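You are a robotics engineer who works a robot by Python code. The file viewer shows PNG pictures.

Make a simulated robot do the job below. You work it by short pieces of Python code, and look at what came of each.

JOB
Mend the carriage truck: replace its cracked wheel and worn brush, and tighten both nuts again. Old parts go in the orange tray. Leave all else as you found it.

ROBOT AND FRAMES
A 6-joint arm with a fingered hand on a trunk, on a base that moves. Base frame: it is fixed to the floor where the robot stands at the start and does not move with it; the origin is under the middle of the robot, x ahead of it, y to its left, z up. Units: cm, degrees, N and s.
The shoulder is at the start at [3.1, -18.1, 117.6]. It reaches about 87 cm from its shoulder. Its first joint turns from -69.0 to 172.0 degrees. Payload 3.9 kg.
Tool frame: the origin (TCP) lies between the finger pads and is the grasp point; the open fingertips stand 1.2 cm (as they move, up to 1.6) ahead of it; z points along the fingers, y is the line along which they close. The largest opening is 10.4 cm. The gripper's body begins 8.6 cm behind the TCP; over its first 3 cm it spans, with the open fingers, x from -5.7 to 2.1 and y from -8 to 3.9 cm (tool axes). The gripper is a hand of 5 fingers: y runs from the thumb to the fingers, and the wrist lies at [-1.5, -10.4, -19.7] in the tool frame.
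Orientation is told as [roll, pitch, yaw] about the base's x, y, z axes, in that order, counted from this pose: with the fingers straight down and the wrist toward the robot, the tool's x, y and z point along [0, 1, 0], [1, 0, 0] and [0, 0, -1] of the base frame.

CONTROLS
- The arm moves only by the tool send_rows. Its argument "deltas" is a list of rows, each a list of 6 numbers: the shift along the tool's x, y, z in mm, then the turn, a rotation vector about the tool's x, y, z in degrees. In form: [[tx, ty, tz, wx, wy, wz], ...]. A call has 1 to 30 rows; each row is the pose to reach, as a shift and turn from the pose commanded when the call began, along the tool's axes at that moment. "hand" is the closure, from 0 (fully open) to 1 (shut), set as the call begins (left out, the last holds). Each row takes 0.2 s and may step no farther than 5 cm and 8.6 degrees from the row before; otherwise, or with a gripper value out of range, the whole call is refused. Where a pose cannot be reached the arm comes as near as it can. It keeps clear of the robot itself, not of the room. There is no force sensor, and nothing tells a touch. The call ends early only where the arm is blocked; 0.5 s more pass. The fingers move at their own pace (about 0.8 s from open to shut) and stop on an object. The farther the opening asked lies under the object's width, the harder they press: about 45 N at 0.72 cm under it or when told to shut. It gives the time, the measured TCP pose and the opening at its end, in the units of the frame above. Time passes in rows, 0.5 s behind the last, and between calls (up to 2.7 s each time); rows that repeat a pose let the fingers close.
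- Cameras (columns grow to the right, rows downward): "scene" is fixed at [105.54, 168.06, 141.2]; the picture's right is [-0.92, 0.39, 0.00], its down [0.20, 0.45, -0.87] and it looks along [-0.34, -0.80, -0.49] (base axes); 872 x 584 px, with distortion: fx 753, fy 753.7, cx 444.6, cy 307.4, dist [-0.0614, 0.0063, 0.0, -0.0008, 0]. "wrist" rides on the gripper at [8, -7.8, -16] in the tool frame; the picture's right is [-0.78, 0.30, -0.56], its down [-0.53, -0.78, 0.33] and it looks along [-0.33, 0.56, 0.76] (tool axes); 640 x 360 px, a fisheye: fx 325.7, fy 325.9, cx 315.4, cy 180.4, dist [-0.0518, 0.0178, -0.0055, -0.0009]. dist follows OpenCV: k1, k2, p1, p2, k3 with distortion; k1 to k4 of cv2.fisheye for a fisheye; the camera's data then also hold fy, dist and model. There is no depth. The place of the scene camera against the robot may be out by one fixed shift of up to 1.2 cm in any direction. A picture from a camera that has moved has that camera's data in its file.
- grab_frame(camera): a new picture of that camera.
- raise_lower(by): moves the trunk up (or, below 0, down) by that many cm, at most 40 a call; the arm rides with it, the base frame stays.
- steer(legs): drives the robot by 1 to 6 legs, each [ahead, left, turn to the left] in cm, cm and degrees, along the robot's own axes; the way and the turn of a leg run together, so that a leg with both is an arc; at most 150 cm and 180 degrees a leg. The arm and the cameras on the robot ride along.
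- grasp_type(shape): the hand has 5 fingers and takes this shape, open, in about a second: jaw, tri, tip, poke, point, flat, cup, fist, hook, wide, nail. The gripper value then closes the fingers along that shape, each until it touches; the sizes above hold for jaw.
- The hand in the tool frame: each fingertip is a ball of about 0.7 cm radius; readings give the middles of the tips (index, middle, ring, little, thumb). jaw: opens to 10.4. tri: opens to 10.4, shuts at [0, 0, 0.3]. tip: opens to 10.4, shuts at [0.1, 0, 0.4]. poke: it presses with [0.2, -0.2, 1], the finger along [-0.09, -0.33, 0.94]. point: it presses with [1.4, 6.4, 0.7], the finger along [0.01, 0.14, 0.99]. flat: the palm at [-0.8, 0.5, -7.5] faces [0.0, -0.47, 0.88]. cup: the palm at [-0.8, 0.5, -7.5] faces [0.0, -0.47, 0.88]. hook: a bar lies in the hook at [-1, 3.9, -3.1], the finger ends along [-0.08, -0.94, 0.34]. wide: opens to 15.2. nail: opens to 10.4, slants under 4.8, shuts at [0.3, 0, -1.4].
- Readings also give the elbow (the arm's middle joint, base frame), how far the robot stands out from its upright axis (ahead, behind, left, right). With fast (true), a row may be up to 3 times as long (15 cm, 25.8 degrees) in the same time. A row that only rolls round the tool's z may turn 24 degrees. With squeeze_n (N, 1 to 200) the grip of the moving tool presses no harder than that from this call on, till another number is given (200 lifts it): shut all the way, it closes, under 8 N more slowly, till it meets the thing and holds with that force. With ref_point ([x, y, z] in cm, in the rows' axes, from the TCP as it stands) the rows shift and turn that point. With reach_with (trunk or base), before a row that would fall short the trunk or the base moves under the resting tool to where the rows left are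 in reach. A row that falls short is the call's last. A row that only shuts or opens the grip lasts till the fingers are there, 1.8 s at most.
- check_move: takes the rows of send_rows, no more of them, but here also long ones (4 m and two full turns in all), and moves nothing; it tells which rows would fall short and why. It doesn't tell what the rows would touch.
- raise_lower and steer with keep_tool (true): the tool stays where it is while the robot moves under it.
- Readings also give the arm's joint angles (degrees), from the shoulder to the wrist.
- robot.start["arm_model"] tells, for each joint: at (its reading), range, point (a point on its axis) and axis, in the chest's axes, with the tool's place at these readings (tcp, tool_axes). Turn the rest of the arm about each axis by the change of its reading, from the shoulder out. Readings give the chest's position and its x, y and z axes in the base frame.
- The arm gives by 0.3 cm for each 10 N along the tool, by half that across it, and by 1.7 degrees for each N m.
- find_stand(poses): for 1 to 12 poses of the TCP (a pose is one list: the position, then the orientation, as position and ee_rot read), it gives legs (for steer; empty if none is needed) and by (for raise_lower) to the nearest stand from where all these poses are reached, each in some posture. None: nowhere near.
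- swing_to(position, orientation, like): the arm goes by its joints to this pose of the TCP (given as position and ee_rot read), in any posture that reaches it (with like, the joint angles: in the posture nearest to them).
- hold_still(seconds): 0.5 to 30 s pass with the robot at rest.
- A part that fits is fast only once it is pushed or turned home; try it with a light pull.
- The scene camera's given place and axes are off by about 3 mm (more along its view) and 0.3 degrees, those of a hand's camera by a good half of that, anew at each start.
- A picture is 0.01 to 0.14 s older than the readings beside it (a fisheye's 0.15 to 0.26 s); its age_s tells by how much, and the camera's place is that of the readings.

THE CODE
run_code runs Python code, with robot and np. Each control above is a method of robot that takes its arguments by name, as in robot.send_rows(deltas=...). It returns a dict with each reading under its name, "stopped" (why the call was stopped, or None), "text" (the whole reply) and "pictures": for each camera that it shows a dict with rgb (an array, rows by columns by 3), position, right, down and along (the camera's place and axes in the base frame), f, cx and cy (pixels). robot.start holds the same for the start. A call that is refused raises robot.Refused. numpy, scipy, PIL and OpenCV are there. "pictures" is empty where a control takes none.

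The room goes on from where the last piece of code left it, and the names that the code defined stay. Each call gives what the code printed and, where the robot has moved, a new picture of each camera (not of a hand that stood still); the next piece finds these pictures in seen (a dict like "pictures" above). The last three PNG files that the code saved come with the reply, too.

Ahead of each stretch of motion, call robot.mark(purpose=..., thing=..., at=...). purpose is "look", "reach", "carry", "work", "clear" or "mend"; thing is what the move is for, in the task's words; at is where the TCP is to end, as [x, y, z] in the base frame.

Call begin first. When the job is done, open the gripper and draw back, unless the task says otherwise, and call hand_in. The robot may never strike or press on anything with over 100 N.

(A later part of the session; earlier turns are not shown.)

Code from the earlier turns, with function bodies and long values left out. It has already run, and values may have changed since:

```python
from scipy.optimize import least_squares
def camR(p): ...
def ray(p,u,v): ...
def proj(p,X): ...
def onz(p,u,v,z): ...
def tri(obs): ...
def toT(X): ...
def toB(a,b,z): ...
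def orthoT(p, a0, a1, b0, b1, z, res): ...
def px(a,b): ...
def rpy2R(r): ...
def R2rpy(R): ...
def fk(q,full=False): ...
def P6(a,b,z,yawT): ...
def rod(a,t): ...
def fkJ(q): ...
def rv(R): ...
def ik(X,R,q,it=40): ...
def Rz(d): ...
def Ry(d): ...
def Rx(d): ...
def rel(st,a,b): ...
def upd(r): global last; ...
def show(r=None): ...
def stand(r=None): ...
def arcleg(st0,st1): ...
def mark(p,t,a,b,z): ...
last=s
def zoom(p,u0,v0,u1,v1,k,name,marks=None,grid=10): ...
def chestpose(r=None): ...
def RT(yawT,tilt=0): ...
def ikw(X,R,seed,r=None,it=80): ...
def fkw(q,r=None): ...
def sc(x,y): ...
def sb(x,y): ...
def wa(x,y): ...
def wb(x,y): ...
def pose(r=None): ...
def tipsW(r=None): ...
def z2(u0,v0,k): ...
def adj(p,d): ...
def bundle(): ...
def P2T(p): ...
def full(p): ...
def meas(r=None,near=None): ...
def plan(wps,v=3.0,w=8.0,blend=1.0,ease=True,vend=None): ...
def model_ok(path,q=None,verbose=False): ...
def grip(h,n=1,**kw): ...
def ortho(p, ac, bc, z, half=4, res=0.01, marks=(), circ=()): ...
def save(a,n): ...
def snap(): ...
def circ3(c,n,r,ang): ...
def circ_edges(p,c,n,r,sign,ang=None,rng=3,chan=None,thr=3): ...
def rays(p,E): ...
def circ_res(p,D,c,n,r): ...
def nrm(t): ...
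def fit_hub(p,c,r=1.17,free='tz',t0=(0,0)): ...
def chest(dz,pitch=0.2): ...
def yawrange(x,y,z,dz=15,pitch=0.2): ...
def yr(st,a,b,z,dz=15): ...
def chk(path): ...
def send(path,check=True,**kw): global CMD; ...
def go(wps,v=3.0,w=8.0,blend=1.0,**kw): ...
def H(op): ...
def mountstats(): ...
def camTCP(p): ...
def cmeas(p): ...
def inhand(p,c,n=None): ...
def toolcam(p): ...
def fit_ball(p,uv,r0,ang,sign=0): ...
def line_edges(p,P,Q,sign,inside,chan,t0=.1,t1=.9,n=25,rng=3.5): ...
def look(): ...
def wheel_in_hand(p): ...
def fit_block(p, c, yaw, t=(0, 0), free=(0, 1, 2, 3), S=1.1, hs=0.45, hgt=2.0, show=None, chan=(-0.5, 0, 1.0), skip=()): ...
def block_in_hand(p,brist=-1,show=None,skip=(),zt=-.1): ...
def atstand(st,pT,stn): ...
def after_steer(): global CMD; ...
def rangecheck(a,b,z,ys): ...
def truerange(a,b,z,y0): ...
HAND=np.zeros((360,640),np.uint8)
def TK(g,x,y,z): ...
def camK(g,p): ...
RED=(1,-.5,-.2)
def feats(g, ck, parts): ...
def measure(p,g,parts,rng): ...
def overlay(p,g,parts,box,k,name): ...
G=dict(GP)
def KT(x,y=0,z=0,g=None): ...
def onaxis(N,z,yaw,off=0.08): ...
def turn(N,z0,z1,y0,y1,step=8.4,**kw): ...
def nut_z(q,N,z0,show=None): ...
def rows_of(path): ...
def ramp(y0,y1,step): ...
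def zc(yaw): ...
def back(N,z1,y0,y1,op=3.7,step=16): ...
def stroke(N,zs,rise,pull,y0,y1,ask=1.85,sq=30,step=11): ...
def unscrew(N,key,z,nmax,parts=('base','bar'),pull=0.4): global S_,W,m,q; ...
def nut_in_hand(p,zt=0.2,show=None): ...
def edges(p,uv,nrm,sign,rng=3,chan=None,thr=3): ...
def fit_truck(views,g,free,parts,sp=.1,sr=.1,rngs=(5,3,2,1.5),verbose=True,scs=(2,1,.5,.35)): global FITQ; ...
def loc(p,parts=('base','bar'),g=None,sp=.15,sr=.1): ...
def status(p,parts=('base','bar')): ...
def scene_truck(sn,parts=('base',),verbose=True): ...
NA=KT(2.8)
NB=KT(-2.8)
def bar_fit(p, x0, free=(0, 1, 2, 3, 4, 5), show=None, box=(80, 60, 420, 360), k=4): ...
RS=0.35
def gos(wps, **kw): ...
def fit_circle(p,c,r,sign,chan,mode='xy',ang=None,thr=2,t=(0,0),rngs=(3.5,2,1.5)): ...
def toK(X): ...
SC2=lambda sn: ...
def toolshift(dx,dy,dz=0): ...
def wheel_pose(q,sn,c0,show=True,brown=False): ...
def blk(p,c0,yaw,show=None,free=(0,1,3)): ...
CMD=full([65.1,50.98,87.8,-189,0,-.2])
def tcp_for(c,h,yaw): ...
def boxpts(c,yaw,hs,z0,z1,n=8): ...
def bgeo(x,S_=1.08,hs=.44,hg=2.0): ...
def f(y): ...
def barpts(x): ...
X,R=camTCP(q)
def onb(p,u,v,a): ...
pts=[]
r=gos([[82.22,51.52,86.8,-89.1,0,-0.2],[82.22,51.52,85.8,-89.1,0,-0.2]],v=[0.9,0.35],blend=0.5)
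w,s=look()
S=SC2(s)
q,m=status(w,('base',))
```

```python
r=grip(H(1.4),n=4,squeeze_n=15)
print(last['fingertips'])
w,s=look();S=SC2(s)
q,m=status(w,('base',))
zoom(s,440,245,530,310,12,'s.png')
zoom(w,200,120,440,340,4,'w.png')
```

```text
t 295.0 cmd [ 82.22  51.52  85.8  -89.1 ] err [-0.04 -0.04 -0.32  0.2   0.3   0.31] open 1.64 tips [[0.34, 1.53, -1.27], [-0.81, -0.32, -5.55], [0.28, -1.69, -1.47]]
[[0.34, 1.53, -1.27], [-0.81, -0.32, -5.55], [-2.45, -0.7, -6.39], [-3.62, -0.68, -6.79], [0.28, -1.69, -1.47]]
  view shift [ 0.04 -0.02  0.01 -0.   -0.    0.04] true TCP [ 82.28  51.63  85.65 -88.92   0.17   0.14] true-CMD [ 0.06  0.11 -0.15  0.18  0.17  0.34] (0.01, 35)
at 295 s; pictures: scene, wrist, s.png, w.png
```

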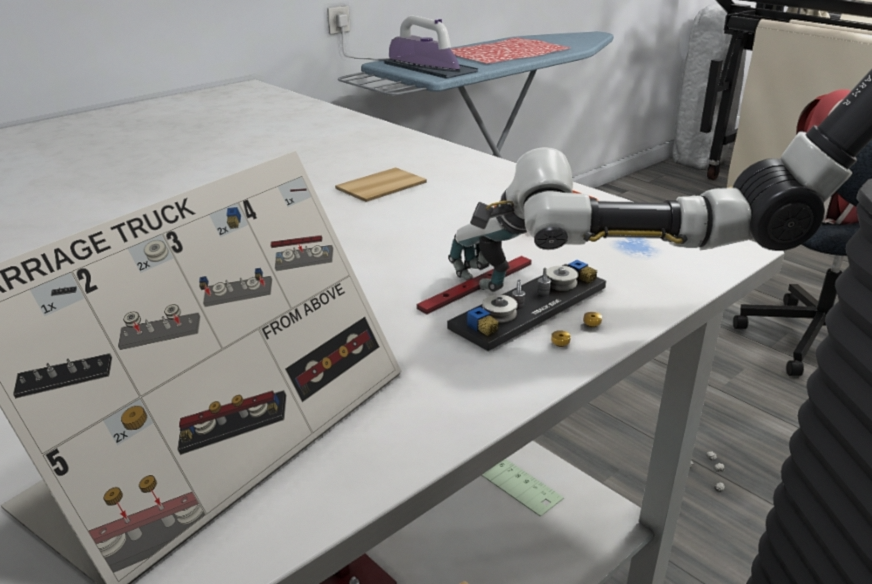

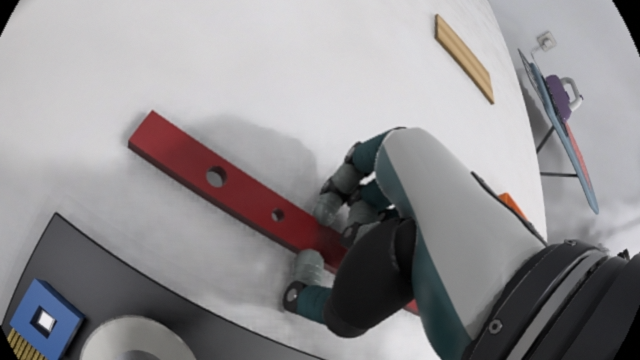

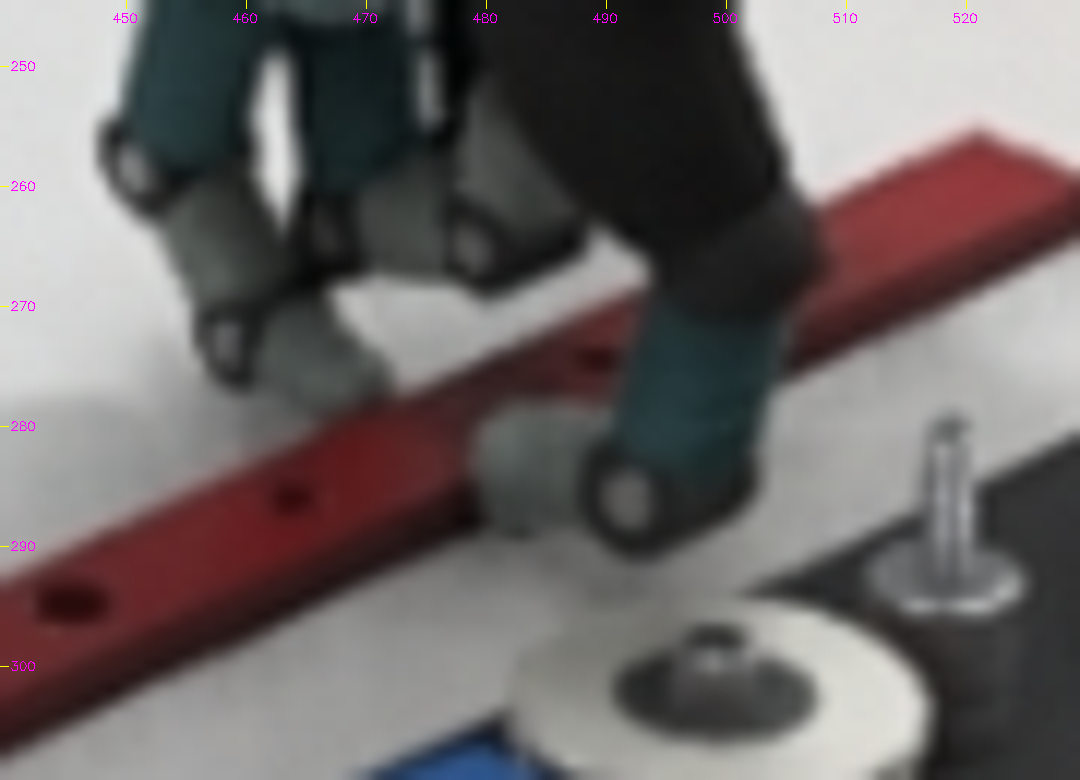

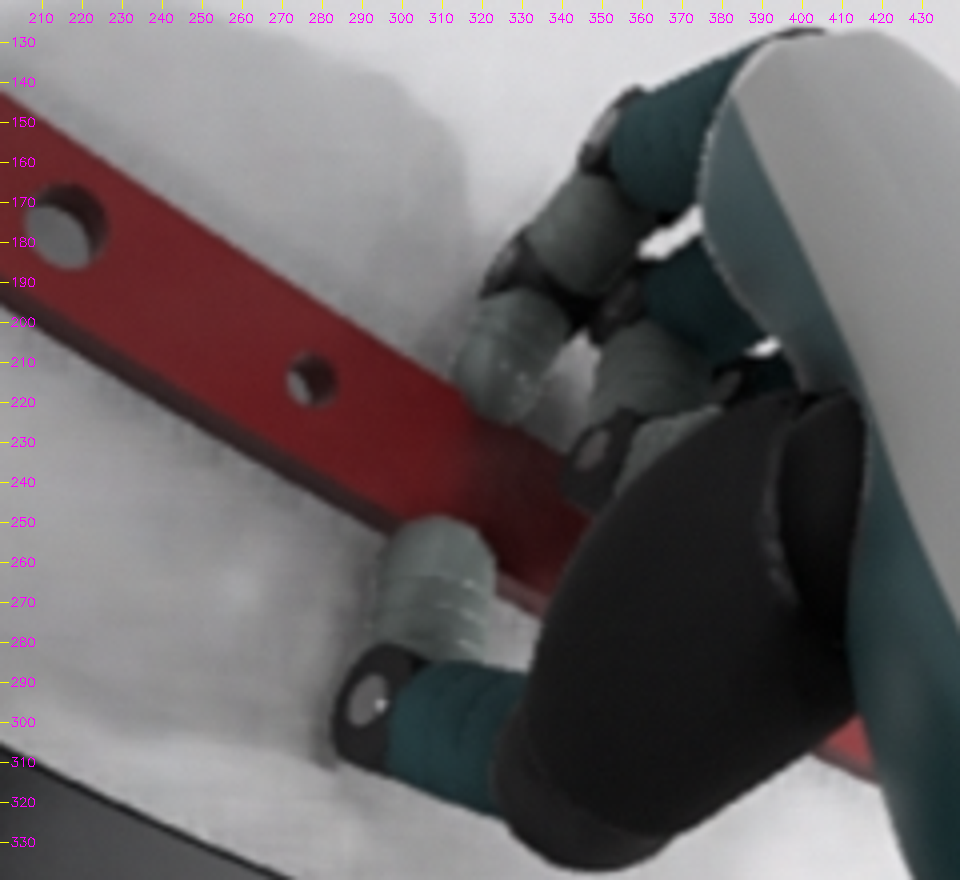

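```python
mark('carry','top bar',81.5,62,89.0)
r=gos([CMD+[0,0,2.2,0,0,0]],v=0.6,blend=0.7)
print(last['fingertips'])
w,s=look();S=SC2(s)
zoom(s,400,220,550,320,7,'s.png')
zoom(w,100,80,440,340,3,'w.png')
```

```text
t 296.5 cmd [ 82.22  51.52  88.   -89.1 ] err [-0.   -0.04 -0.29  0.2   0.3   0.31] open 1.62 tips [[0.4, 1.52, -1.35], [-0.81, -0.34, -5.84], [0.28, -1.69, -1.47]]
[[0.4, 1.52, -1.35], [-0.81, -0.34, -5.84], [-2.51, -0.36, -6.56], [-3.72, -0.63, -7.0], [0.28, -1.69, -1.47]]
at 297 s; pictures: scene, wrist, s.png, w.png
```

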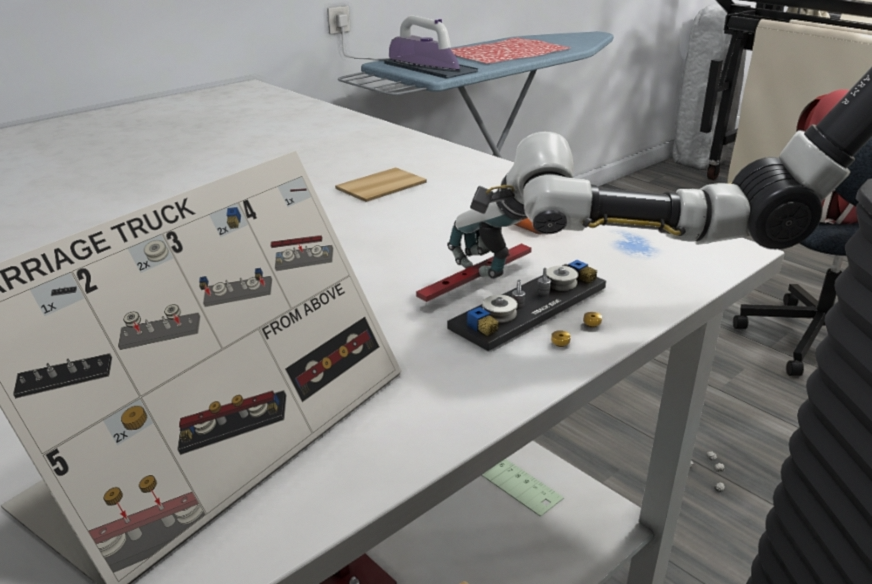

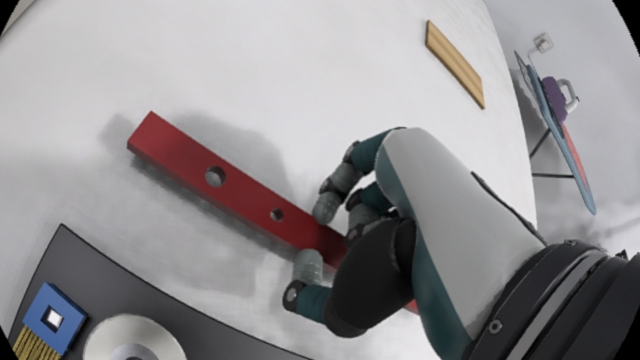

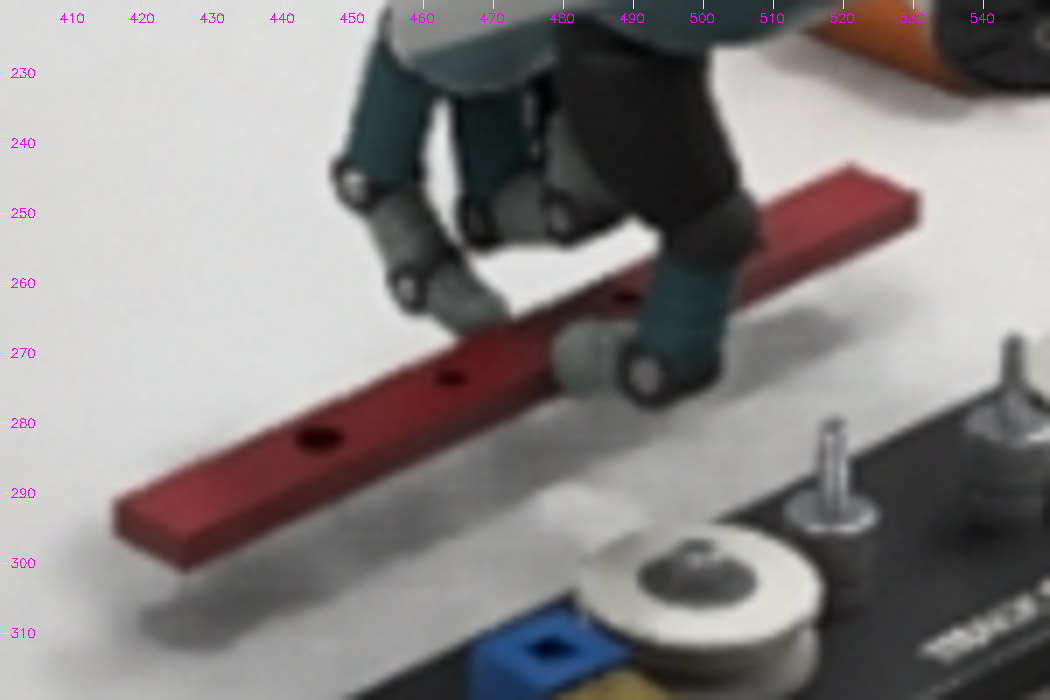

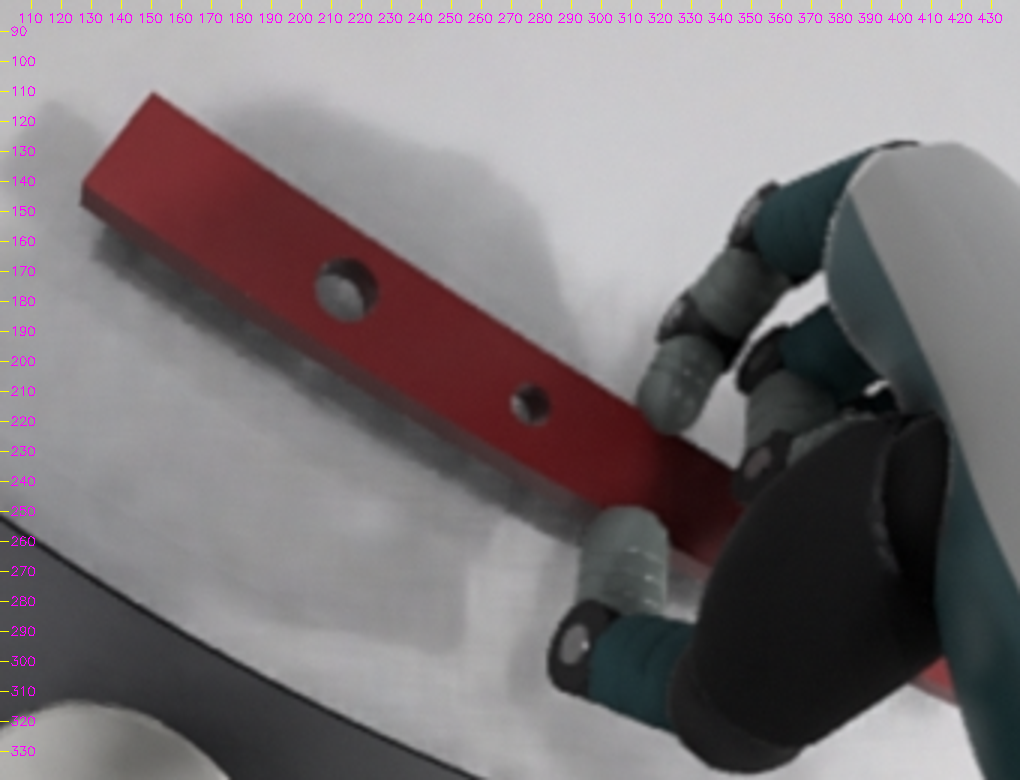

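```python
BT=0.8
q,m=status(w,('base',))
Hs=[]
for (uw,vw),(us,vs) in (((215.2,176.3),(445.3,282.2)),((276.6,214.5),(464,273.5)),((150.7,110.5),(415.7,291.2)),((127,141),(425.5,296.3))):
    X,e=tri([(q,uw,vw),(S,us,vs)]);print(toT(X),e,inhand(q,X));Hs.append(toT(X))
print([toT(onz(S,u,v,88.8)).round(2).tolist() for u,v in ((489,262),(521,243),(530.8,247.3))])
c=np.array([82.6,51.78]);d=np.array([G['a0'],G['b0']])-c
mark('carry','top bar',81.5,61.8,89.2)
yaw=-89.1-0.6
r=gos([[82.2,51.8,92.8,-89.1,0,-0.2],[82.22+d[0],51.52+d[1]-1,93.0,yaw,0,-0.2],[82.22+d[0],51.52+d[1],92.0,yaw,0,-0.2]],v=[1.5,1.8,0.6],blend=1.2)
w,s=look();S=SC2(s)
q,m=status(w,('base',))
zoom(s,450,220,610,340,7,'s.png')
zoom(w,100,80,440,340,3,'w.png')
```

```text
view shift [ 0.01 -0.07  0.01 -0.01 -0.    0.07] true TCP [ 82.23  51.55  87.62 -88.97   0.26   0.11] true-CMD [ 0.01  0.03 -0.38  0.13  0.26  0.31] (0.1, 38)
[89.13 51.86 88.63] [array([ 0. , -0.3]), array([ 0.1, -0. ])] [ 6.9  -0.19 -1.03]
[85.27 51.78 88.7 ] [array([0. , 0.1]), array([-0. , -0.1])] [ 3.04 -0.18 -1.09]
[94.03 50.86 88.54] [array([ 0. , -0.1]), array([ 0. , -0.1])] [11.78  0.89 -0.95]
[94.   53.02 88.55] [array([ 0.1, -0.9]), array([0.3, 0.1])] [11.79 -1.26 -0.95]
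[[79.89, 51.76, 88.8], [71.1, 50.42, 88.8], [71.16, 52.59, 88.8]]
t 299.6 cmd [ 81.42  61.76  92.   -89.7 ] err [ 0.2  -0.08 -0.22  0.3   0.1   0.3 ] open 1.62 tips [[0.4, 1.52, -1.35], [-0.81, -0.34, -5.84], [0.28, -1.69, -1.47]]
  view shift [ 0.26 -0.22 -0.81  0.05 -0.04  0.13] true TCP [ 81.73  61.69  90.96 -89.43   0.07  -0.01] true-CMD [ 0.31 -0.07 -1.04  0.27  0.07  0.19] (0.12, 80)
at 300 s; pictures: scene, wrist, s.png, w.png
```

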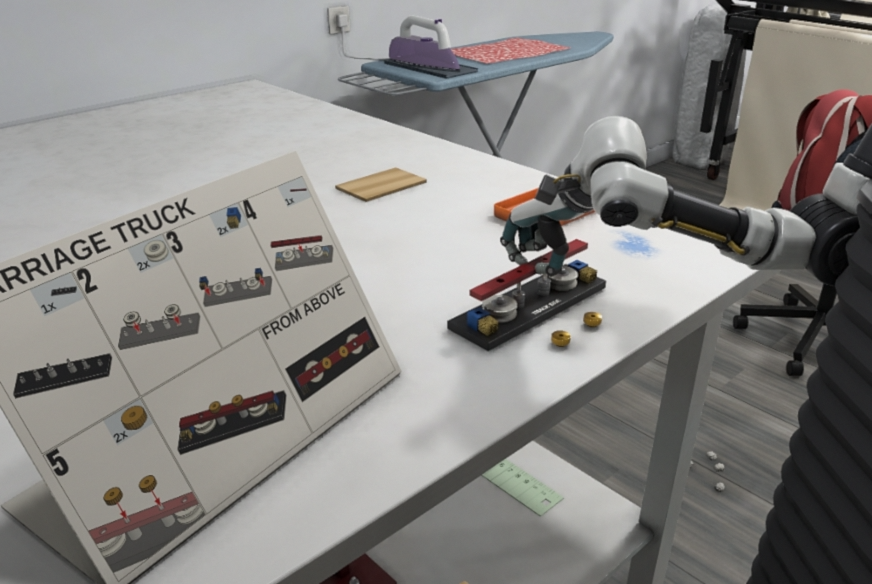

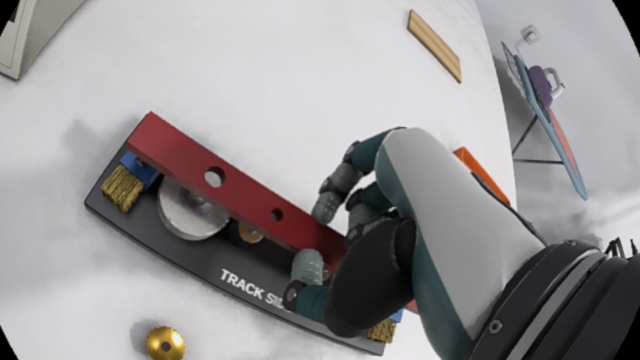

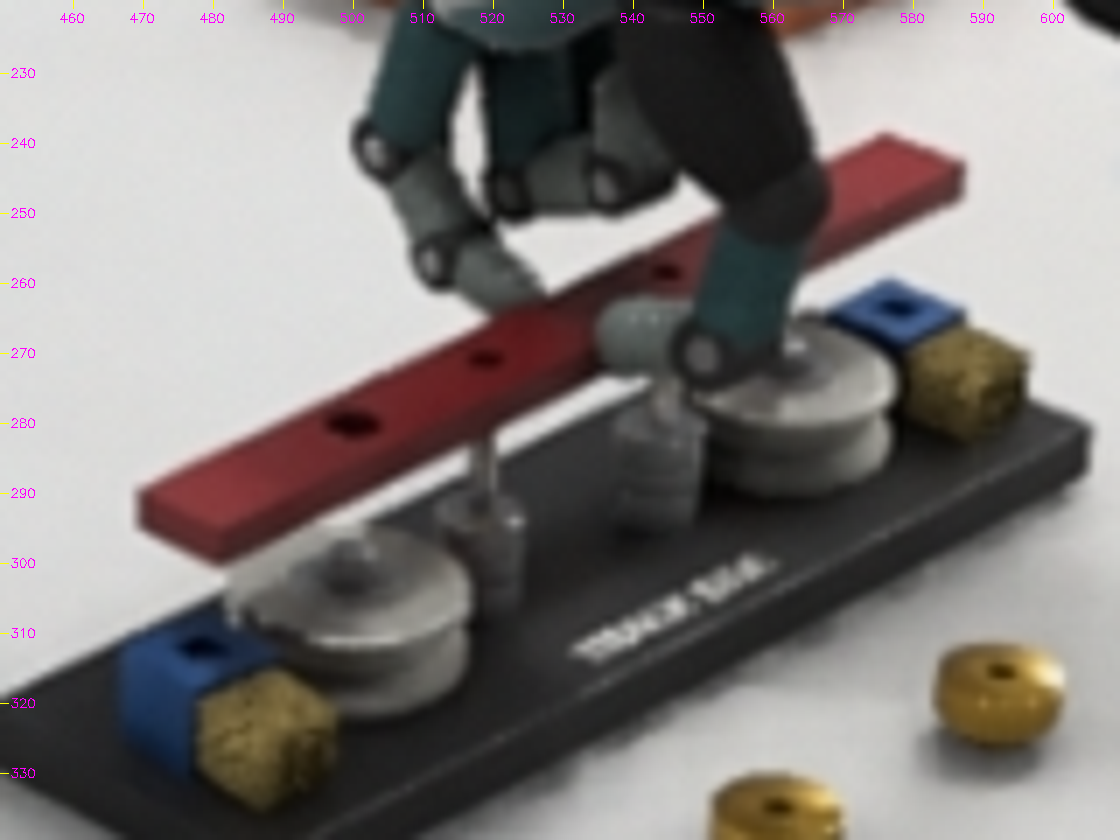

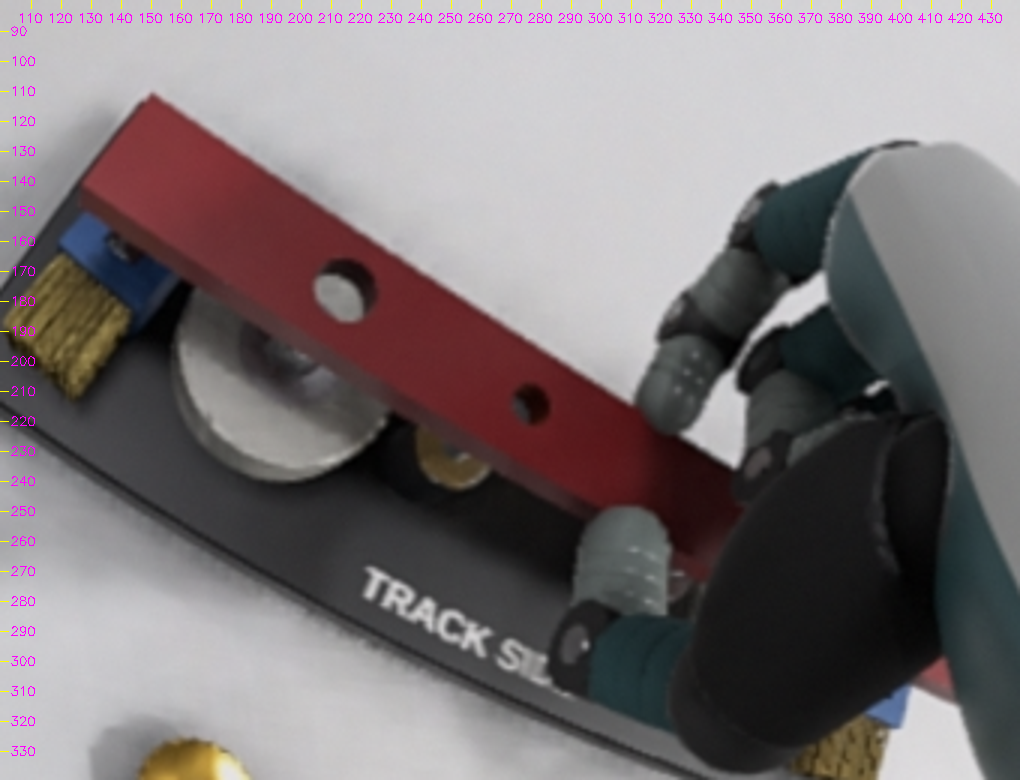

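```python
from scipy.ndimage import binary_dilation
def redmask(p,it=5):
    a=p['rgb'].astype(float);return binary_dilation((a[...,0]>1.45*a[...,1])&(a[...,0]>1.35*a[...,2])&(a[...,0]>45)&(a[...,1]<1.25*a[...,2]),iterations=it)
def loc_masked(p,sp=.12,sr=.12):
    global HAND
    h=HAND;HAND=((h>0)|redmask(p)).astype(np.uint8)
    try: q,d=loc(p,('base',),sp=sp,sr=sr)
    finally: HAND=h
    m=cmeas(q);print('  view shift',np.r_[toT(d[:3]),d[3:]],'true TCP',m,'true-CMD',m-CMD,FITQ);return q,m
def bar2(q,S,x0,show=True):
    # joint fit: x = top centre a,b,z,yaw,roll,pitch, half length, half width
    x=np.r_[x0,11.5,1.07].astype(float)
    def fe(x,cam):
        Rb=Rz(19.5)@Rx(x[4])@Ry(x[5])@Rz(x[3]);c=toB(*x[:3]);T=lambda P:(Rb@np.array(P,float).T).T+c;out=[];Lr,Wr=x[6:8]
        t=np.linspace(-.96,.96,50);o=np.ones_like(t)
        out.append((T(np.c_[t*Lr,-Wr*o,0*o]),Rb@[0,-1,0],-1,RED))
        if cam=='s': out.append((T(np.c_[t*Lr,Wr*o,-BT*o]),Rb@[0,1,0],-1,RED))
        t=np.linspace(-.7,.7,8);o=np.ones_like(t)
        out.append((T(np.c_[Lr*o,t*Wr,(-BT if cam=='s' else 0)*o]),Rb@[1,0,0],-1,RED))
        if cam=='s': out.append((T(np.c_[-Lr*o,t*Wr,0*o]),Rb@[-1,0,0],-1,RED))
        for cx,r in ((6.7,.56),(2.8,RS),(-2.8,RS)):
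            if cam=='w' and cx<0: continue
            a=np.radians(np.arange(0,360,15 if cam=='w' else 30));out.append((T(np.c_[cx+r*np.cos(a),r*np.sin(a),0*a]),(Rb@np.c_[np.cos(a),np.sin(a),0*a].T).T,+1,(1,-.6,0)))
        return out
    xi=x.copy()
    for rng,sc_ in ((3,1.),(2,.5),(1.5,.3)):
        Ms=[]
        for p,cam in ((q,'w'),(S,'s')):
            for X,nd,sg,ch in fe(x,cam):
                nd=np.broadcast_to(nd,X.shape);uv=proj(p,X);tg=proj(p,X+.01*np.cross([0,0,1.],nd))-uv;nr=np.stack([tg[:,1],-tg[:,0]],1);nr/=np.linalg.norm(nr,axis=1)[:,None];nr*=np.sign((nr*(proj(p,X+.01*nd)-uv)).sum(1))[:,None]
                e,ok=edges(p,uv,nr,sg,rng,ch,thr=3)
                if cam=='w': iu=np.clip(uv.astype(int),0,[639,359]);ok&=(HAND[iu[:,1],iu[:,0]]==0)&(uv[:,0]<305)
                Ms.append((p,ok,e,nr))
        def f(y): return np.concatenate([((proj(p,F_[0])-e)*nr).sum(1)[ok] for F_,(p,ok,e,nr) in zip(fe(y,'w')+fe(y,'s'),Ms)]+[(y-xi)*np.array([.2,.2,.2,.05,.3,.1,2,2])])
        o=least_squares(f,x,loss='soft_l1',f_scale=sc_);x=o.x
    Rb=Rz(19.5)@Rx(x[4])@Ry(x[5])@Rz(x[3]);c=toB(*x[:3])
    print('  bar',x,'med px %.2f'%np.median(np.abs(o.fun)),[int(m_[1].sum()) for m_ in Ms])
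    for cx,N in ((2.8,NA),(-2.8,NB)):
        h=toT(c+Rb@np.array([cx,0,-BT]));print('   hole bottom',h,'stud minus hole',np.array(N[:2])-h[:2])
    if show:
        zoom(q,100,90,340,280,5,'w.png',marks=np.vstack([proj(q,F_[0]) for F_ in fe(x,'w')]+[proj(q,circ3(TK(G,cx,0,z)[0],[0,0,1],r,np.radians(np.arange(0,360,10)))) for cx,z,r in ((6.7,89.24,2.38),(2.8,89.3,.9))]+[proj(q,fn(G,t)) for _,fn,t,_,_,_ in feats(G,camK(G,q),('base',))]))
        zoom(S,460,230,600,320,8,'s.png',marks=np.vstack([proj(S,F_[0]) for F_ in fe(x,'s')]+[proj(S,TK(G,cx,0,np.linspace(89.3,91.3,6))) for cx in (2.8,-2.8)]))
    return x
w,s=look();S=SC2(s)
q,m=loc_masked(w)
x=bar2(q,S,[81.8,62.0,92.8,0.6,0,0])
```

```text
view shift [ 0.08 -0.08 -0.04 -0.01 -0.04  0.1 ] true TCP [ 81.54  61.81  91.74 -89.46   0.01   0.01] true-CMD [ 0.12  0.05 -0.26  0.24  0.01  0.21] (0.12, 60)
  bar [81.74 61.9  92.64  1.14  0.79 -0.56 11.55  0.98] med px 0.17 [18, 8, 18, 17, 7, 1, 0, 6, 11, 12, 8]
   hole bottom [84.55 61.96 91.87] stud minus hole [0.05 0.09]
   hole bottom [78.95 61.85 91.81] stud minus hole [0.05 0.14]
at 300 s; pictures: w.png, s.png
```

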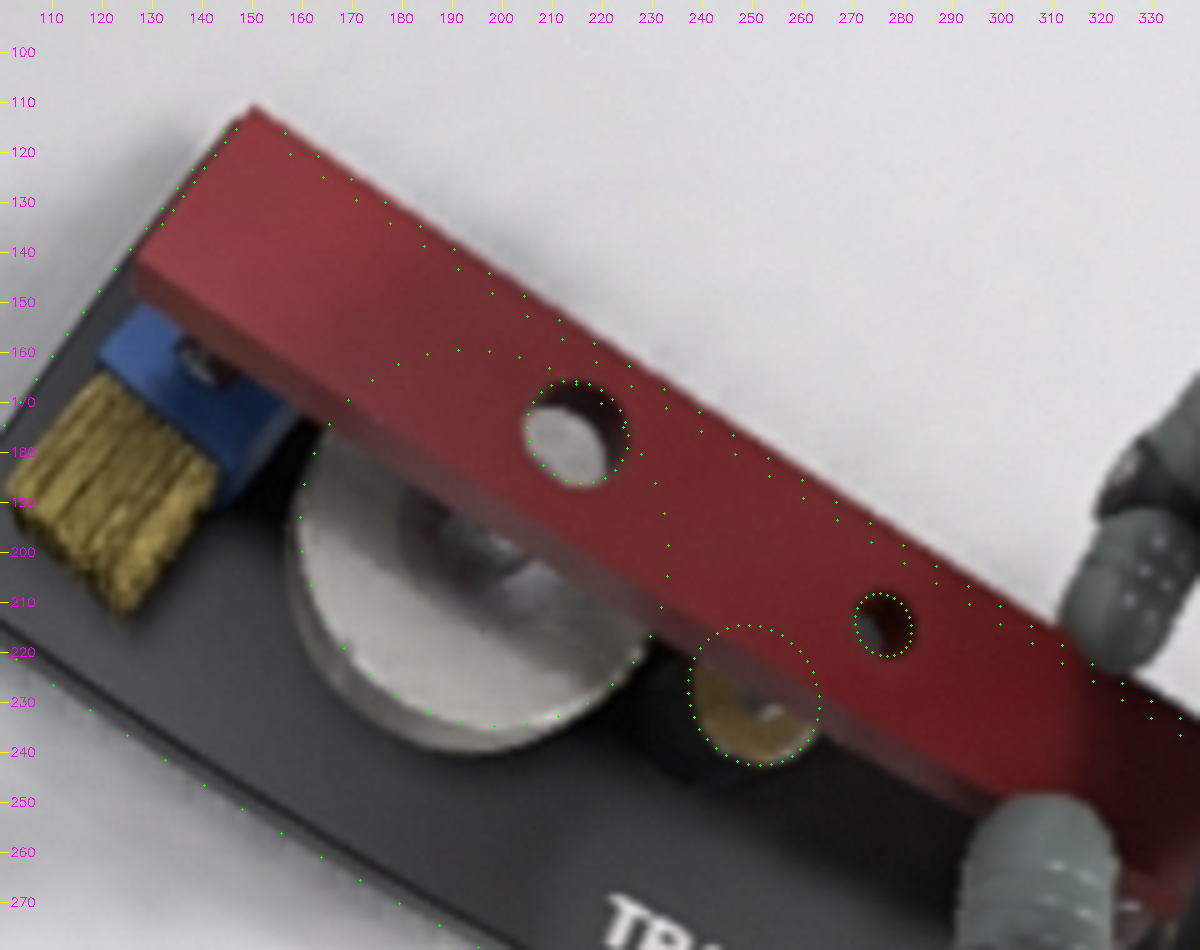

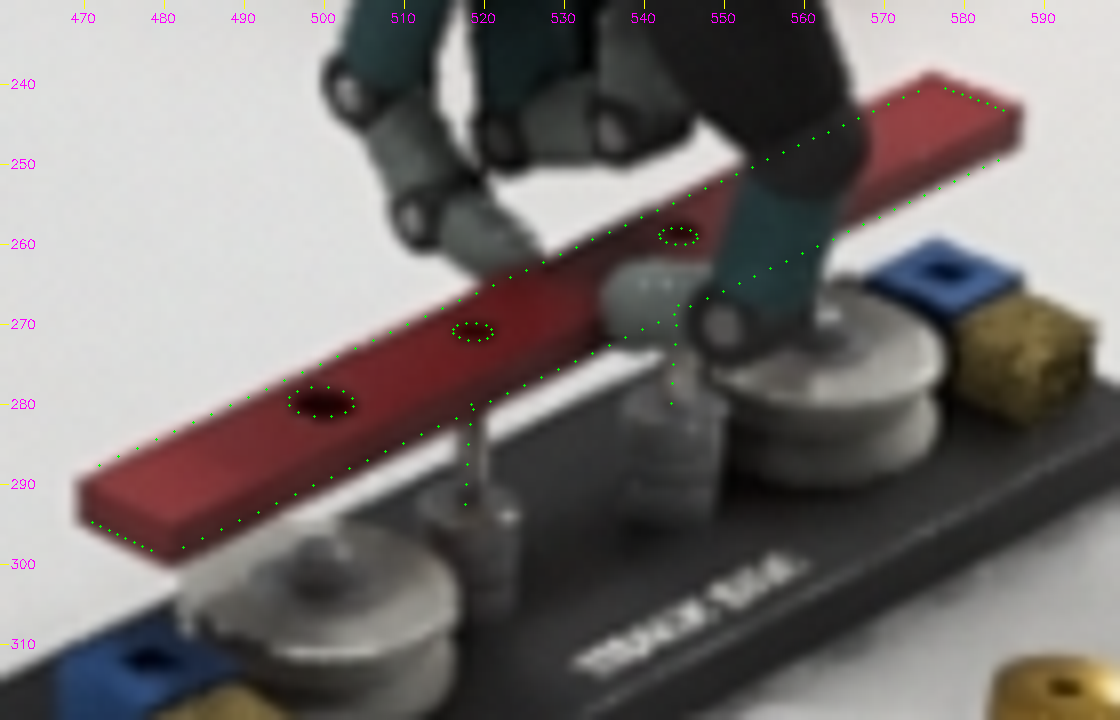

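```python
mark('work','top bar',81.5,61.85,89.1)
d=np.array([0.03,0.06,0,-0.4,0,0])
r=gos([CMD+d+[0,0,-0.3,0,0,0],CMD+d+[0,0,-1.0,0,0,0]],v=[0.2,0.2],blend=0.5)
w,s=look();S=SC2(s)
q,m=loc_masked(w)
x=bar2(q,S,[81.8,62.0,91.7,0.7,0.5,-0.3])
zoom(w,190,150,310,250,9,'w2.png')
```

```text
t 301.3 cmd [ 81.45  61.82  91.   -90.1 ] err [-0.07  0.16 -0.08  0.2   0.1   0.3 ] open 1.62 tips [[0.4, 1.52, -1.35], [-0.81, -0.34, -5.84], [0.28, -1.69, -1.47]]
  view shift [ 0.1  -0.17  0.11 -0.07 -0.04  0.08] true TCP [ 81.53  61.92  90.81 -89.94   0.13   0.11] true-CMD [ 0.08  0.1  -0.19  0.16  0.13  0.31] (0.1, 63)
  bar [81.72 61.96 91.6   0.84 -1.04 -0.81 11.62  1.11] med px 0.26 [19, 8, 24, 17, 17, 16, 0, 7, 10, 11, 7]
   hole bottom [84.53 61.99 90.83] stud minus hole [0.07 0.07]
   hole bottom [78.93 61.9  90.76] stud minus hole [0.06 0.09]
at 301 s; pictures: scene, wrist, w.png, s.png, w2.png
```

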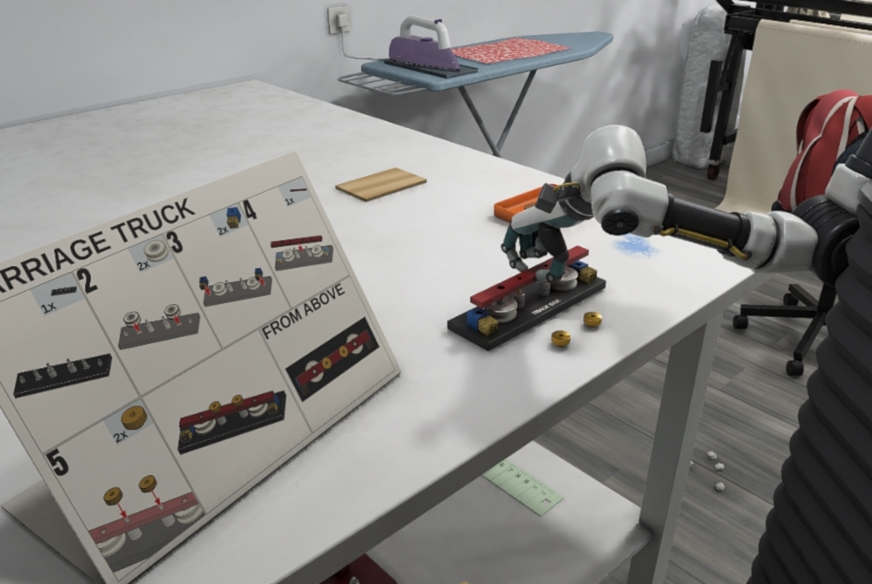

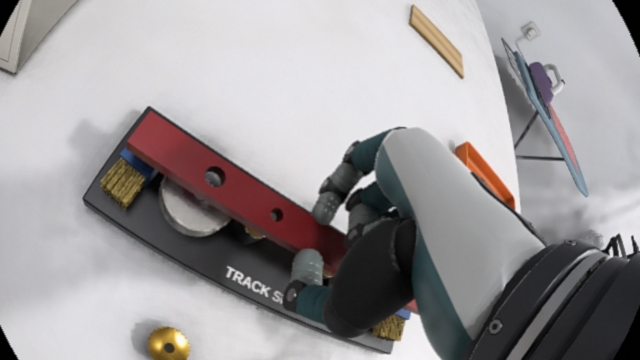

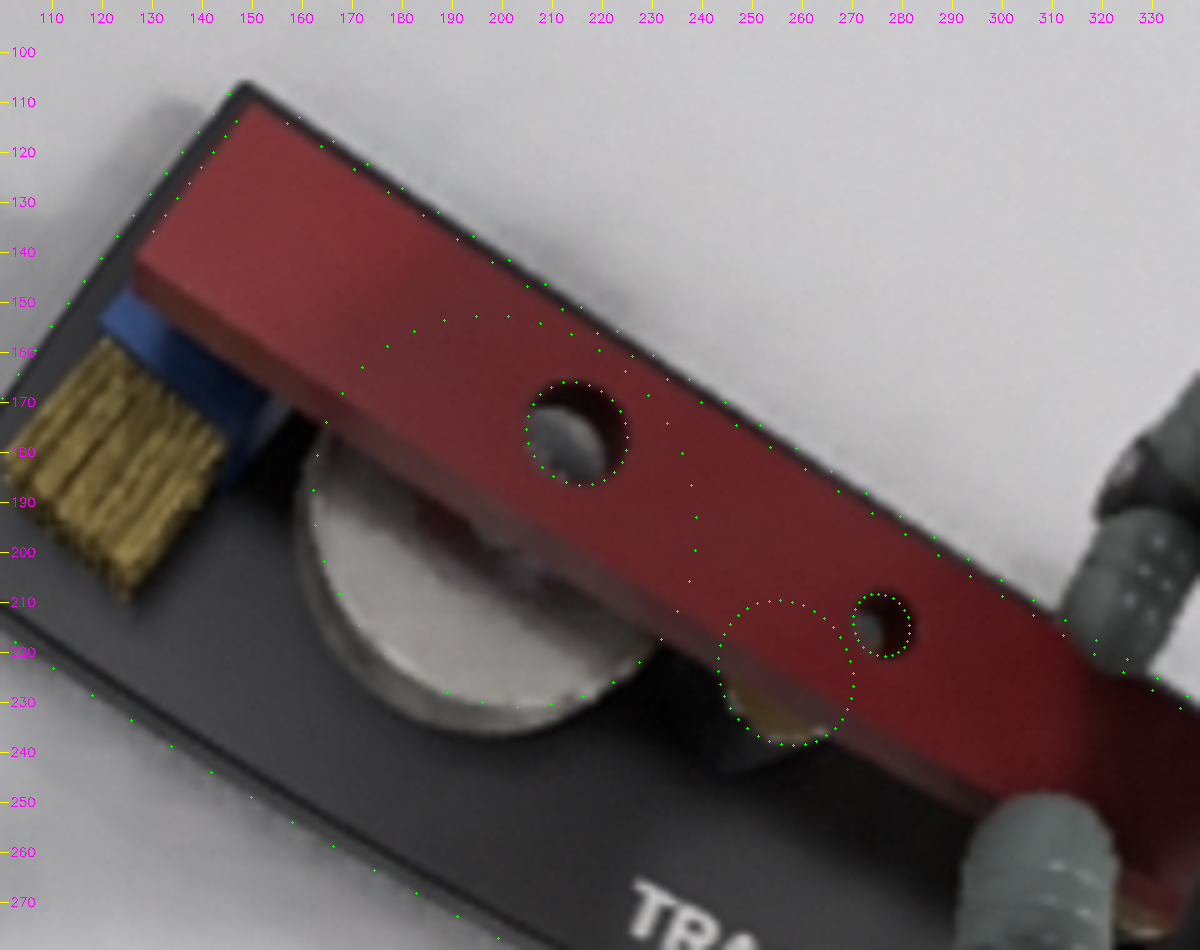

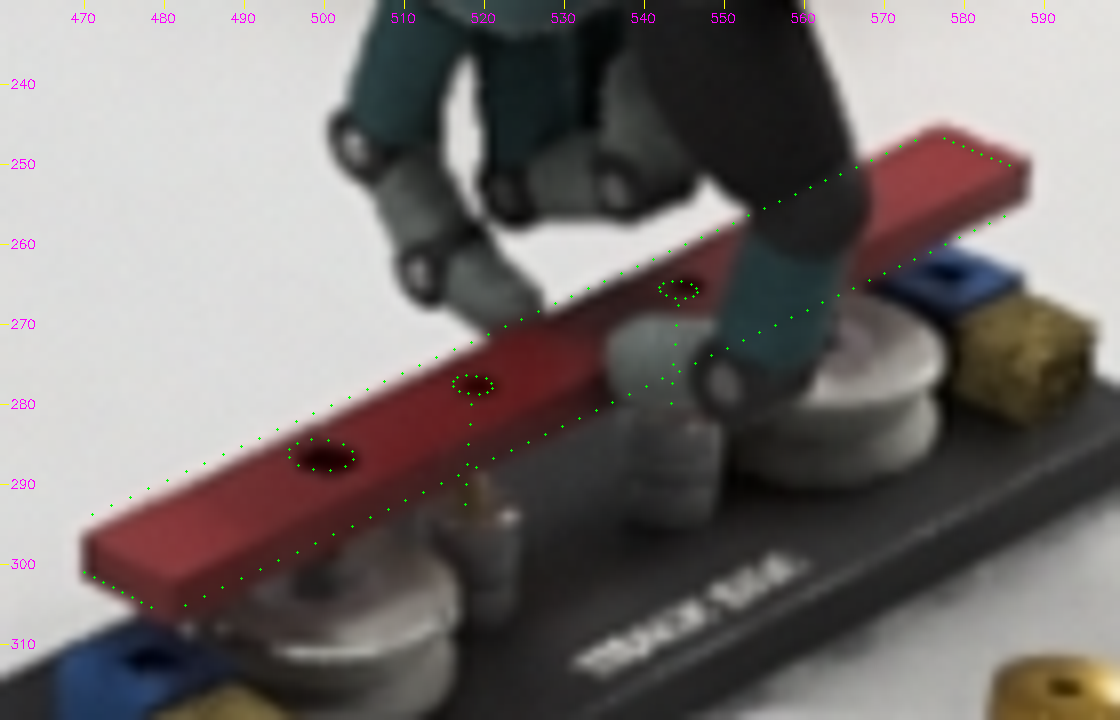

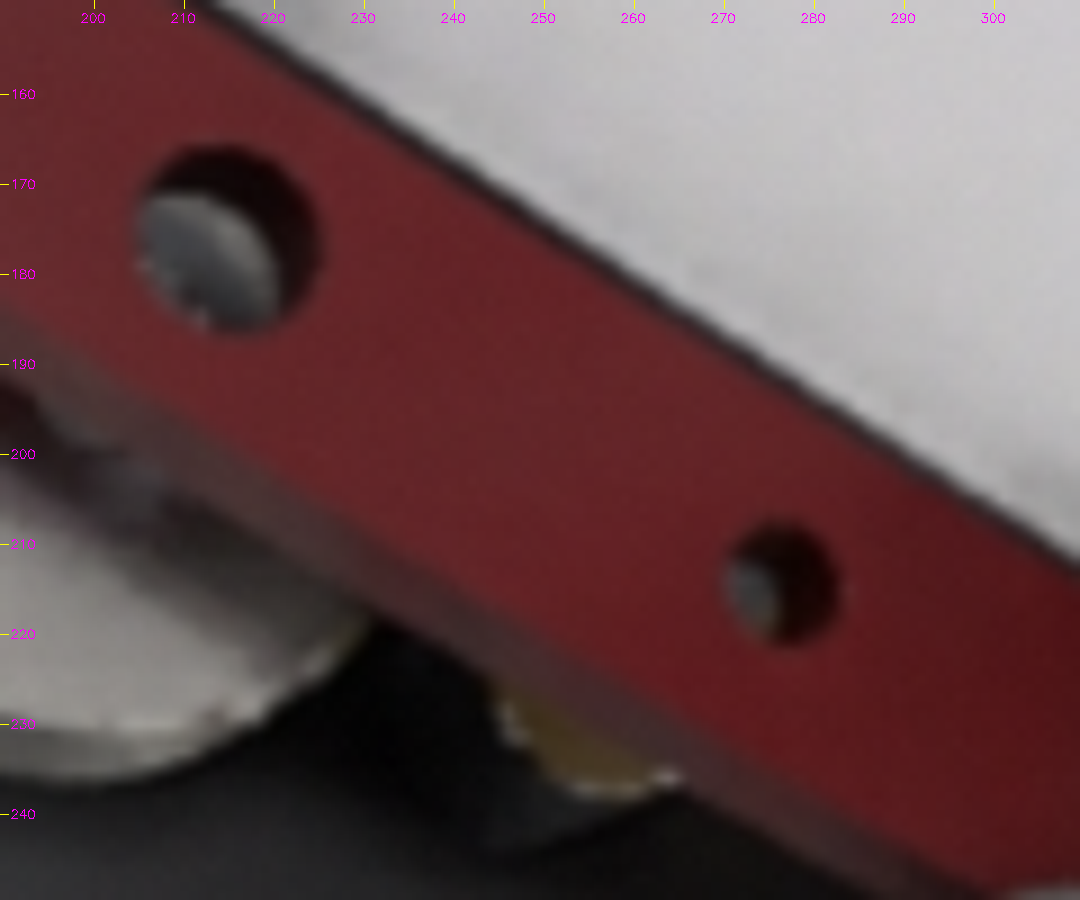

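```python
r=gos([CMD+[0,0,-1.7,0,0,0]],v=0.28,blend=0.5)
w,s=look();S=SC2(s)
q,m=loc_masked(w)
x=bar2(q,S,[81.8,62.0,90.15,0.65,0,0])
zoom(w,190,150,310,250,9,'w2.png')
```

```text
t 303.4 cmd [ 81.45  61.82  89.3  -90.1 ] err [-0.09 -0.   -0.02  0.2  -0.    0.3 ] open 1.63 tips [[0.4, 1.52, -1.35], [-0.81, -0.34, -5.84], [0.28, -1.69, -1.47]]
  view shift [ 0.1  -0.13 -0.05 -0.03 -0.02  0.16] true TCP [ 81.55  61.86  89.21 -89.93   0.12  -0.01] true-CMD [ 0.1   0.04 -0.09  0.17  0.12  0.19] (0.1, 76)
  bar [81.74 61.78 90.02  1.25  5.93 -0.55 11.63  1.16] med px 0.33 [18, 8, 23, 11, 18, 17, 8, 7, 10, 5, 2]
   hole bottom [84.55 61.92 89.25] stud minus hole [0.05 0.13]
   hole bottom [78.95 61.81 89.19] stud minus hole [0.05 0.18]
at 303 s; pictures: scene, wrist, w.png, s.png, w2.png
```

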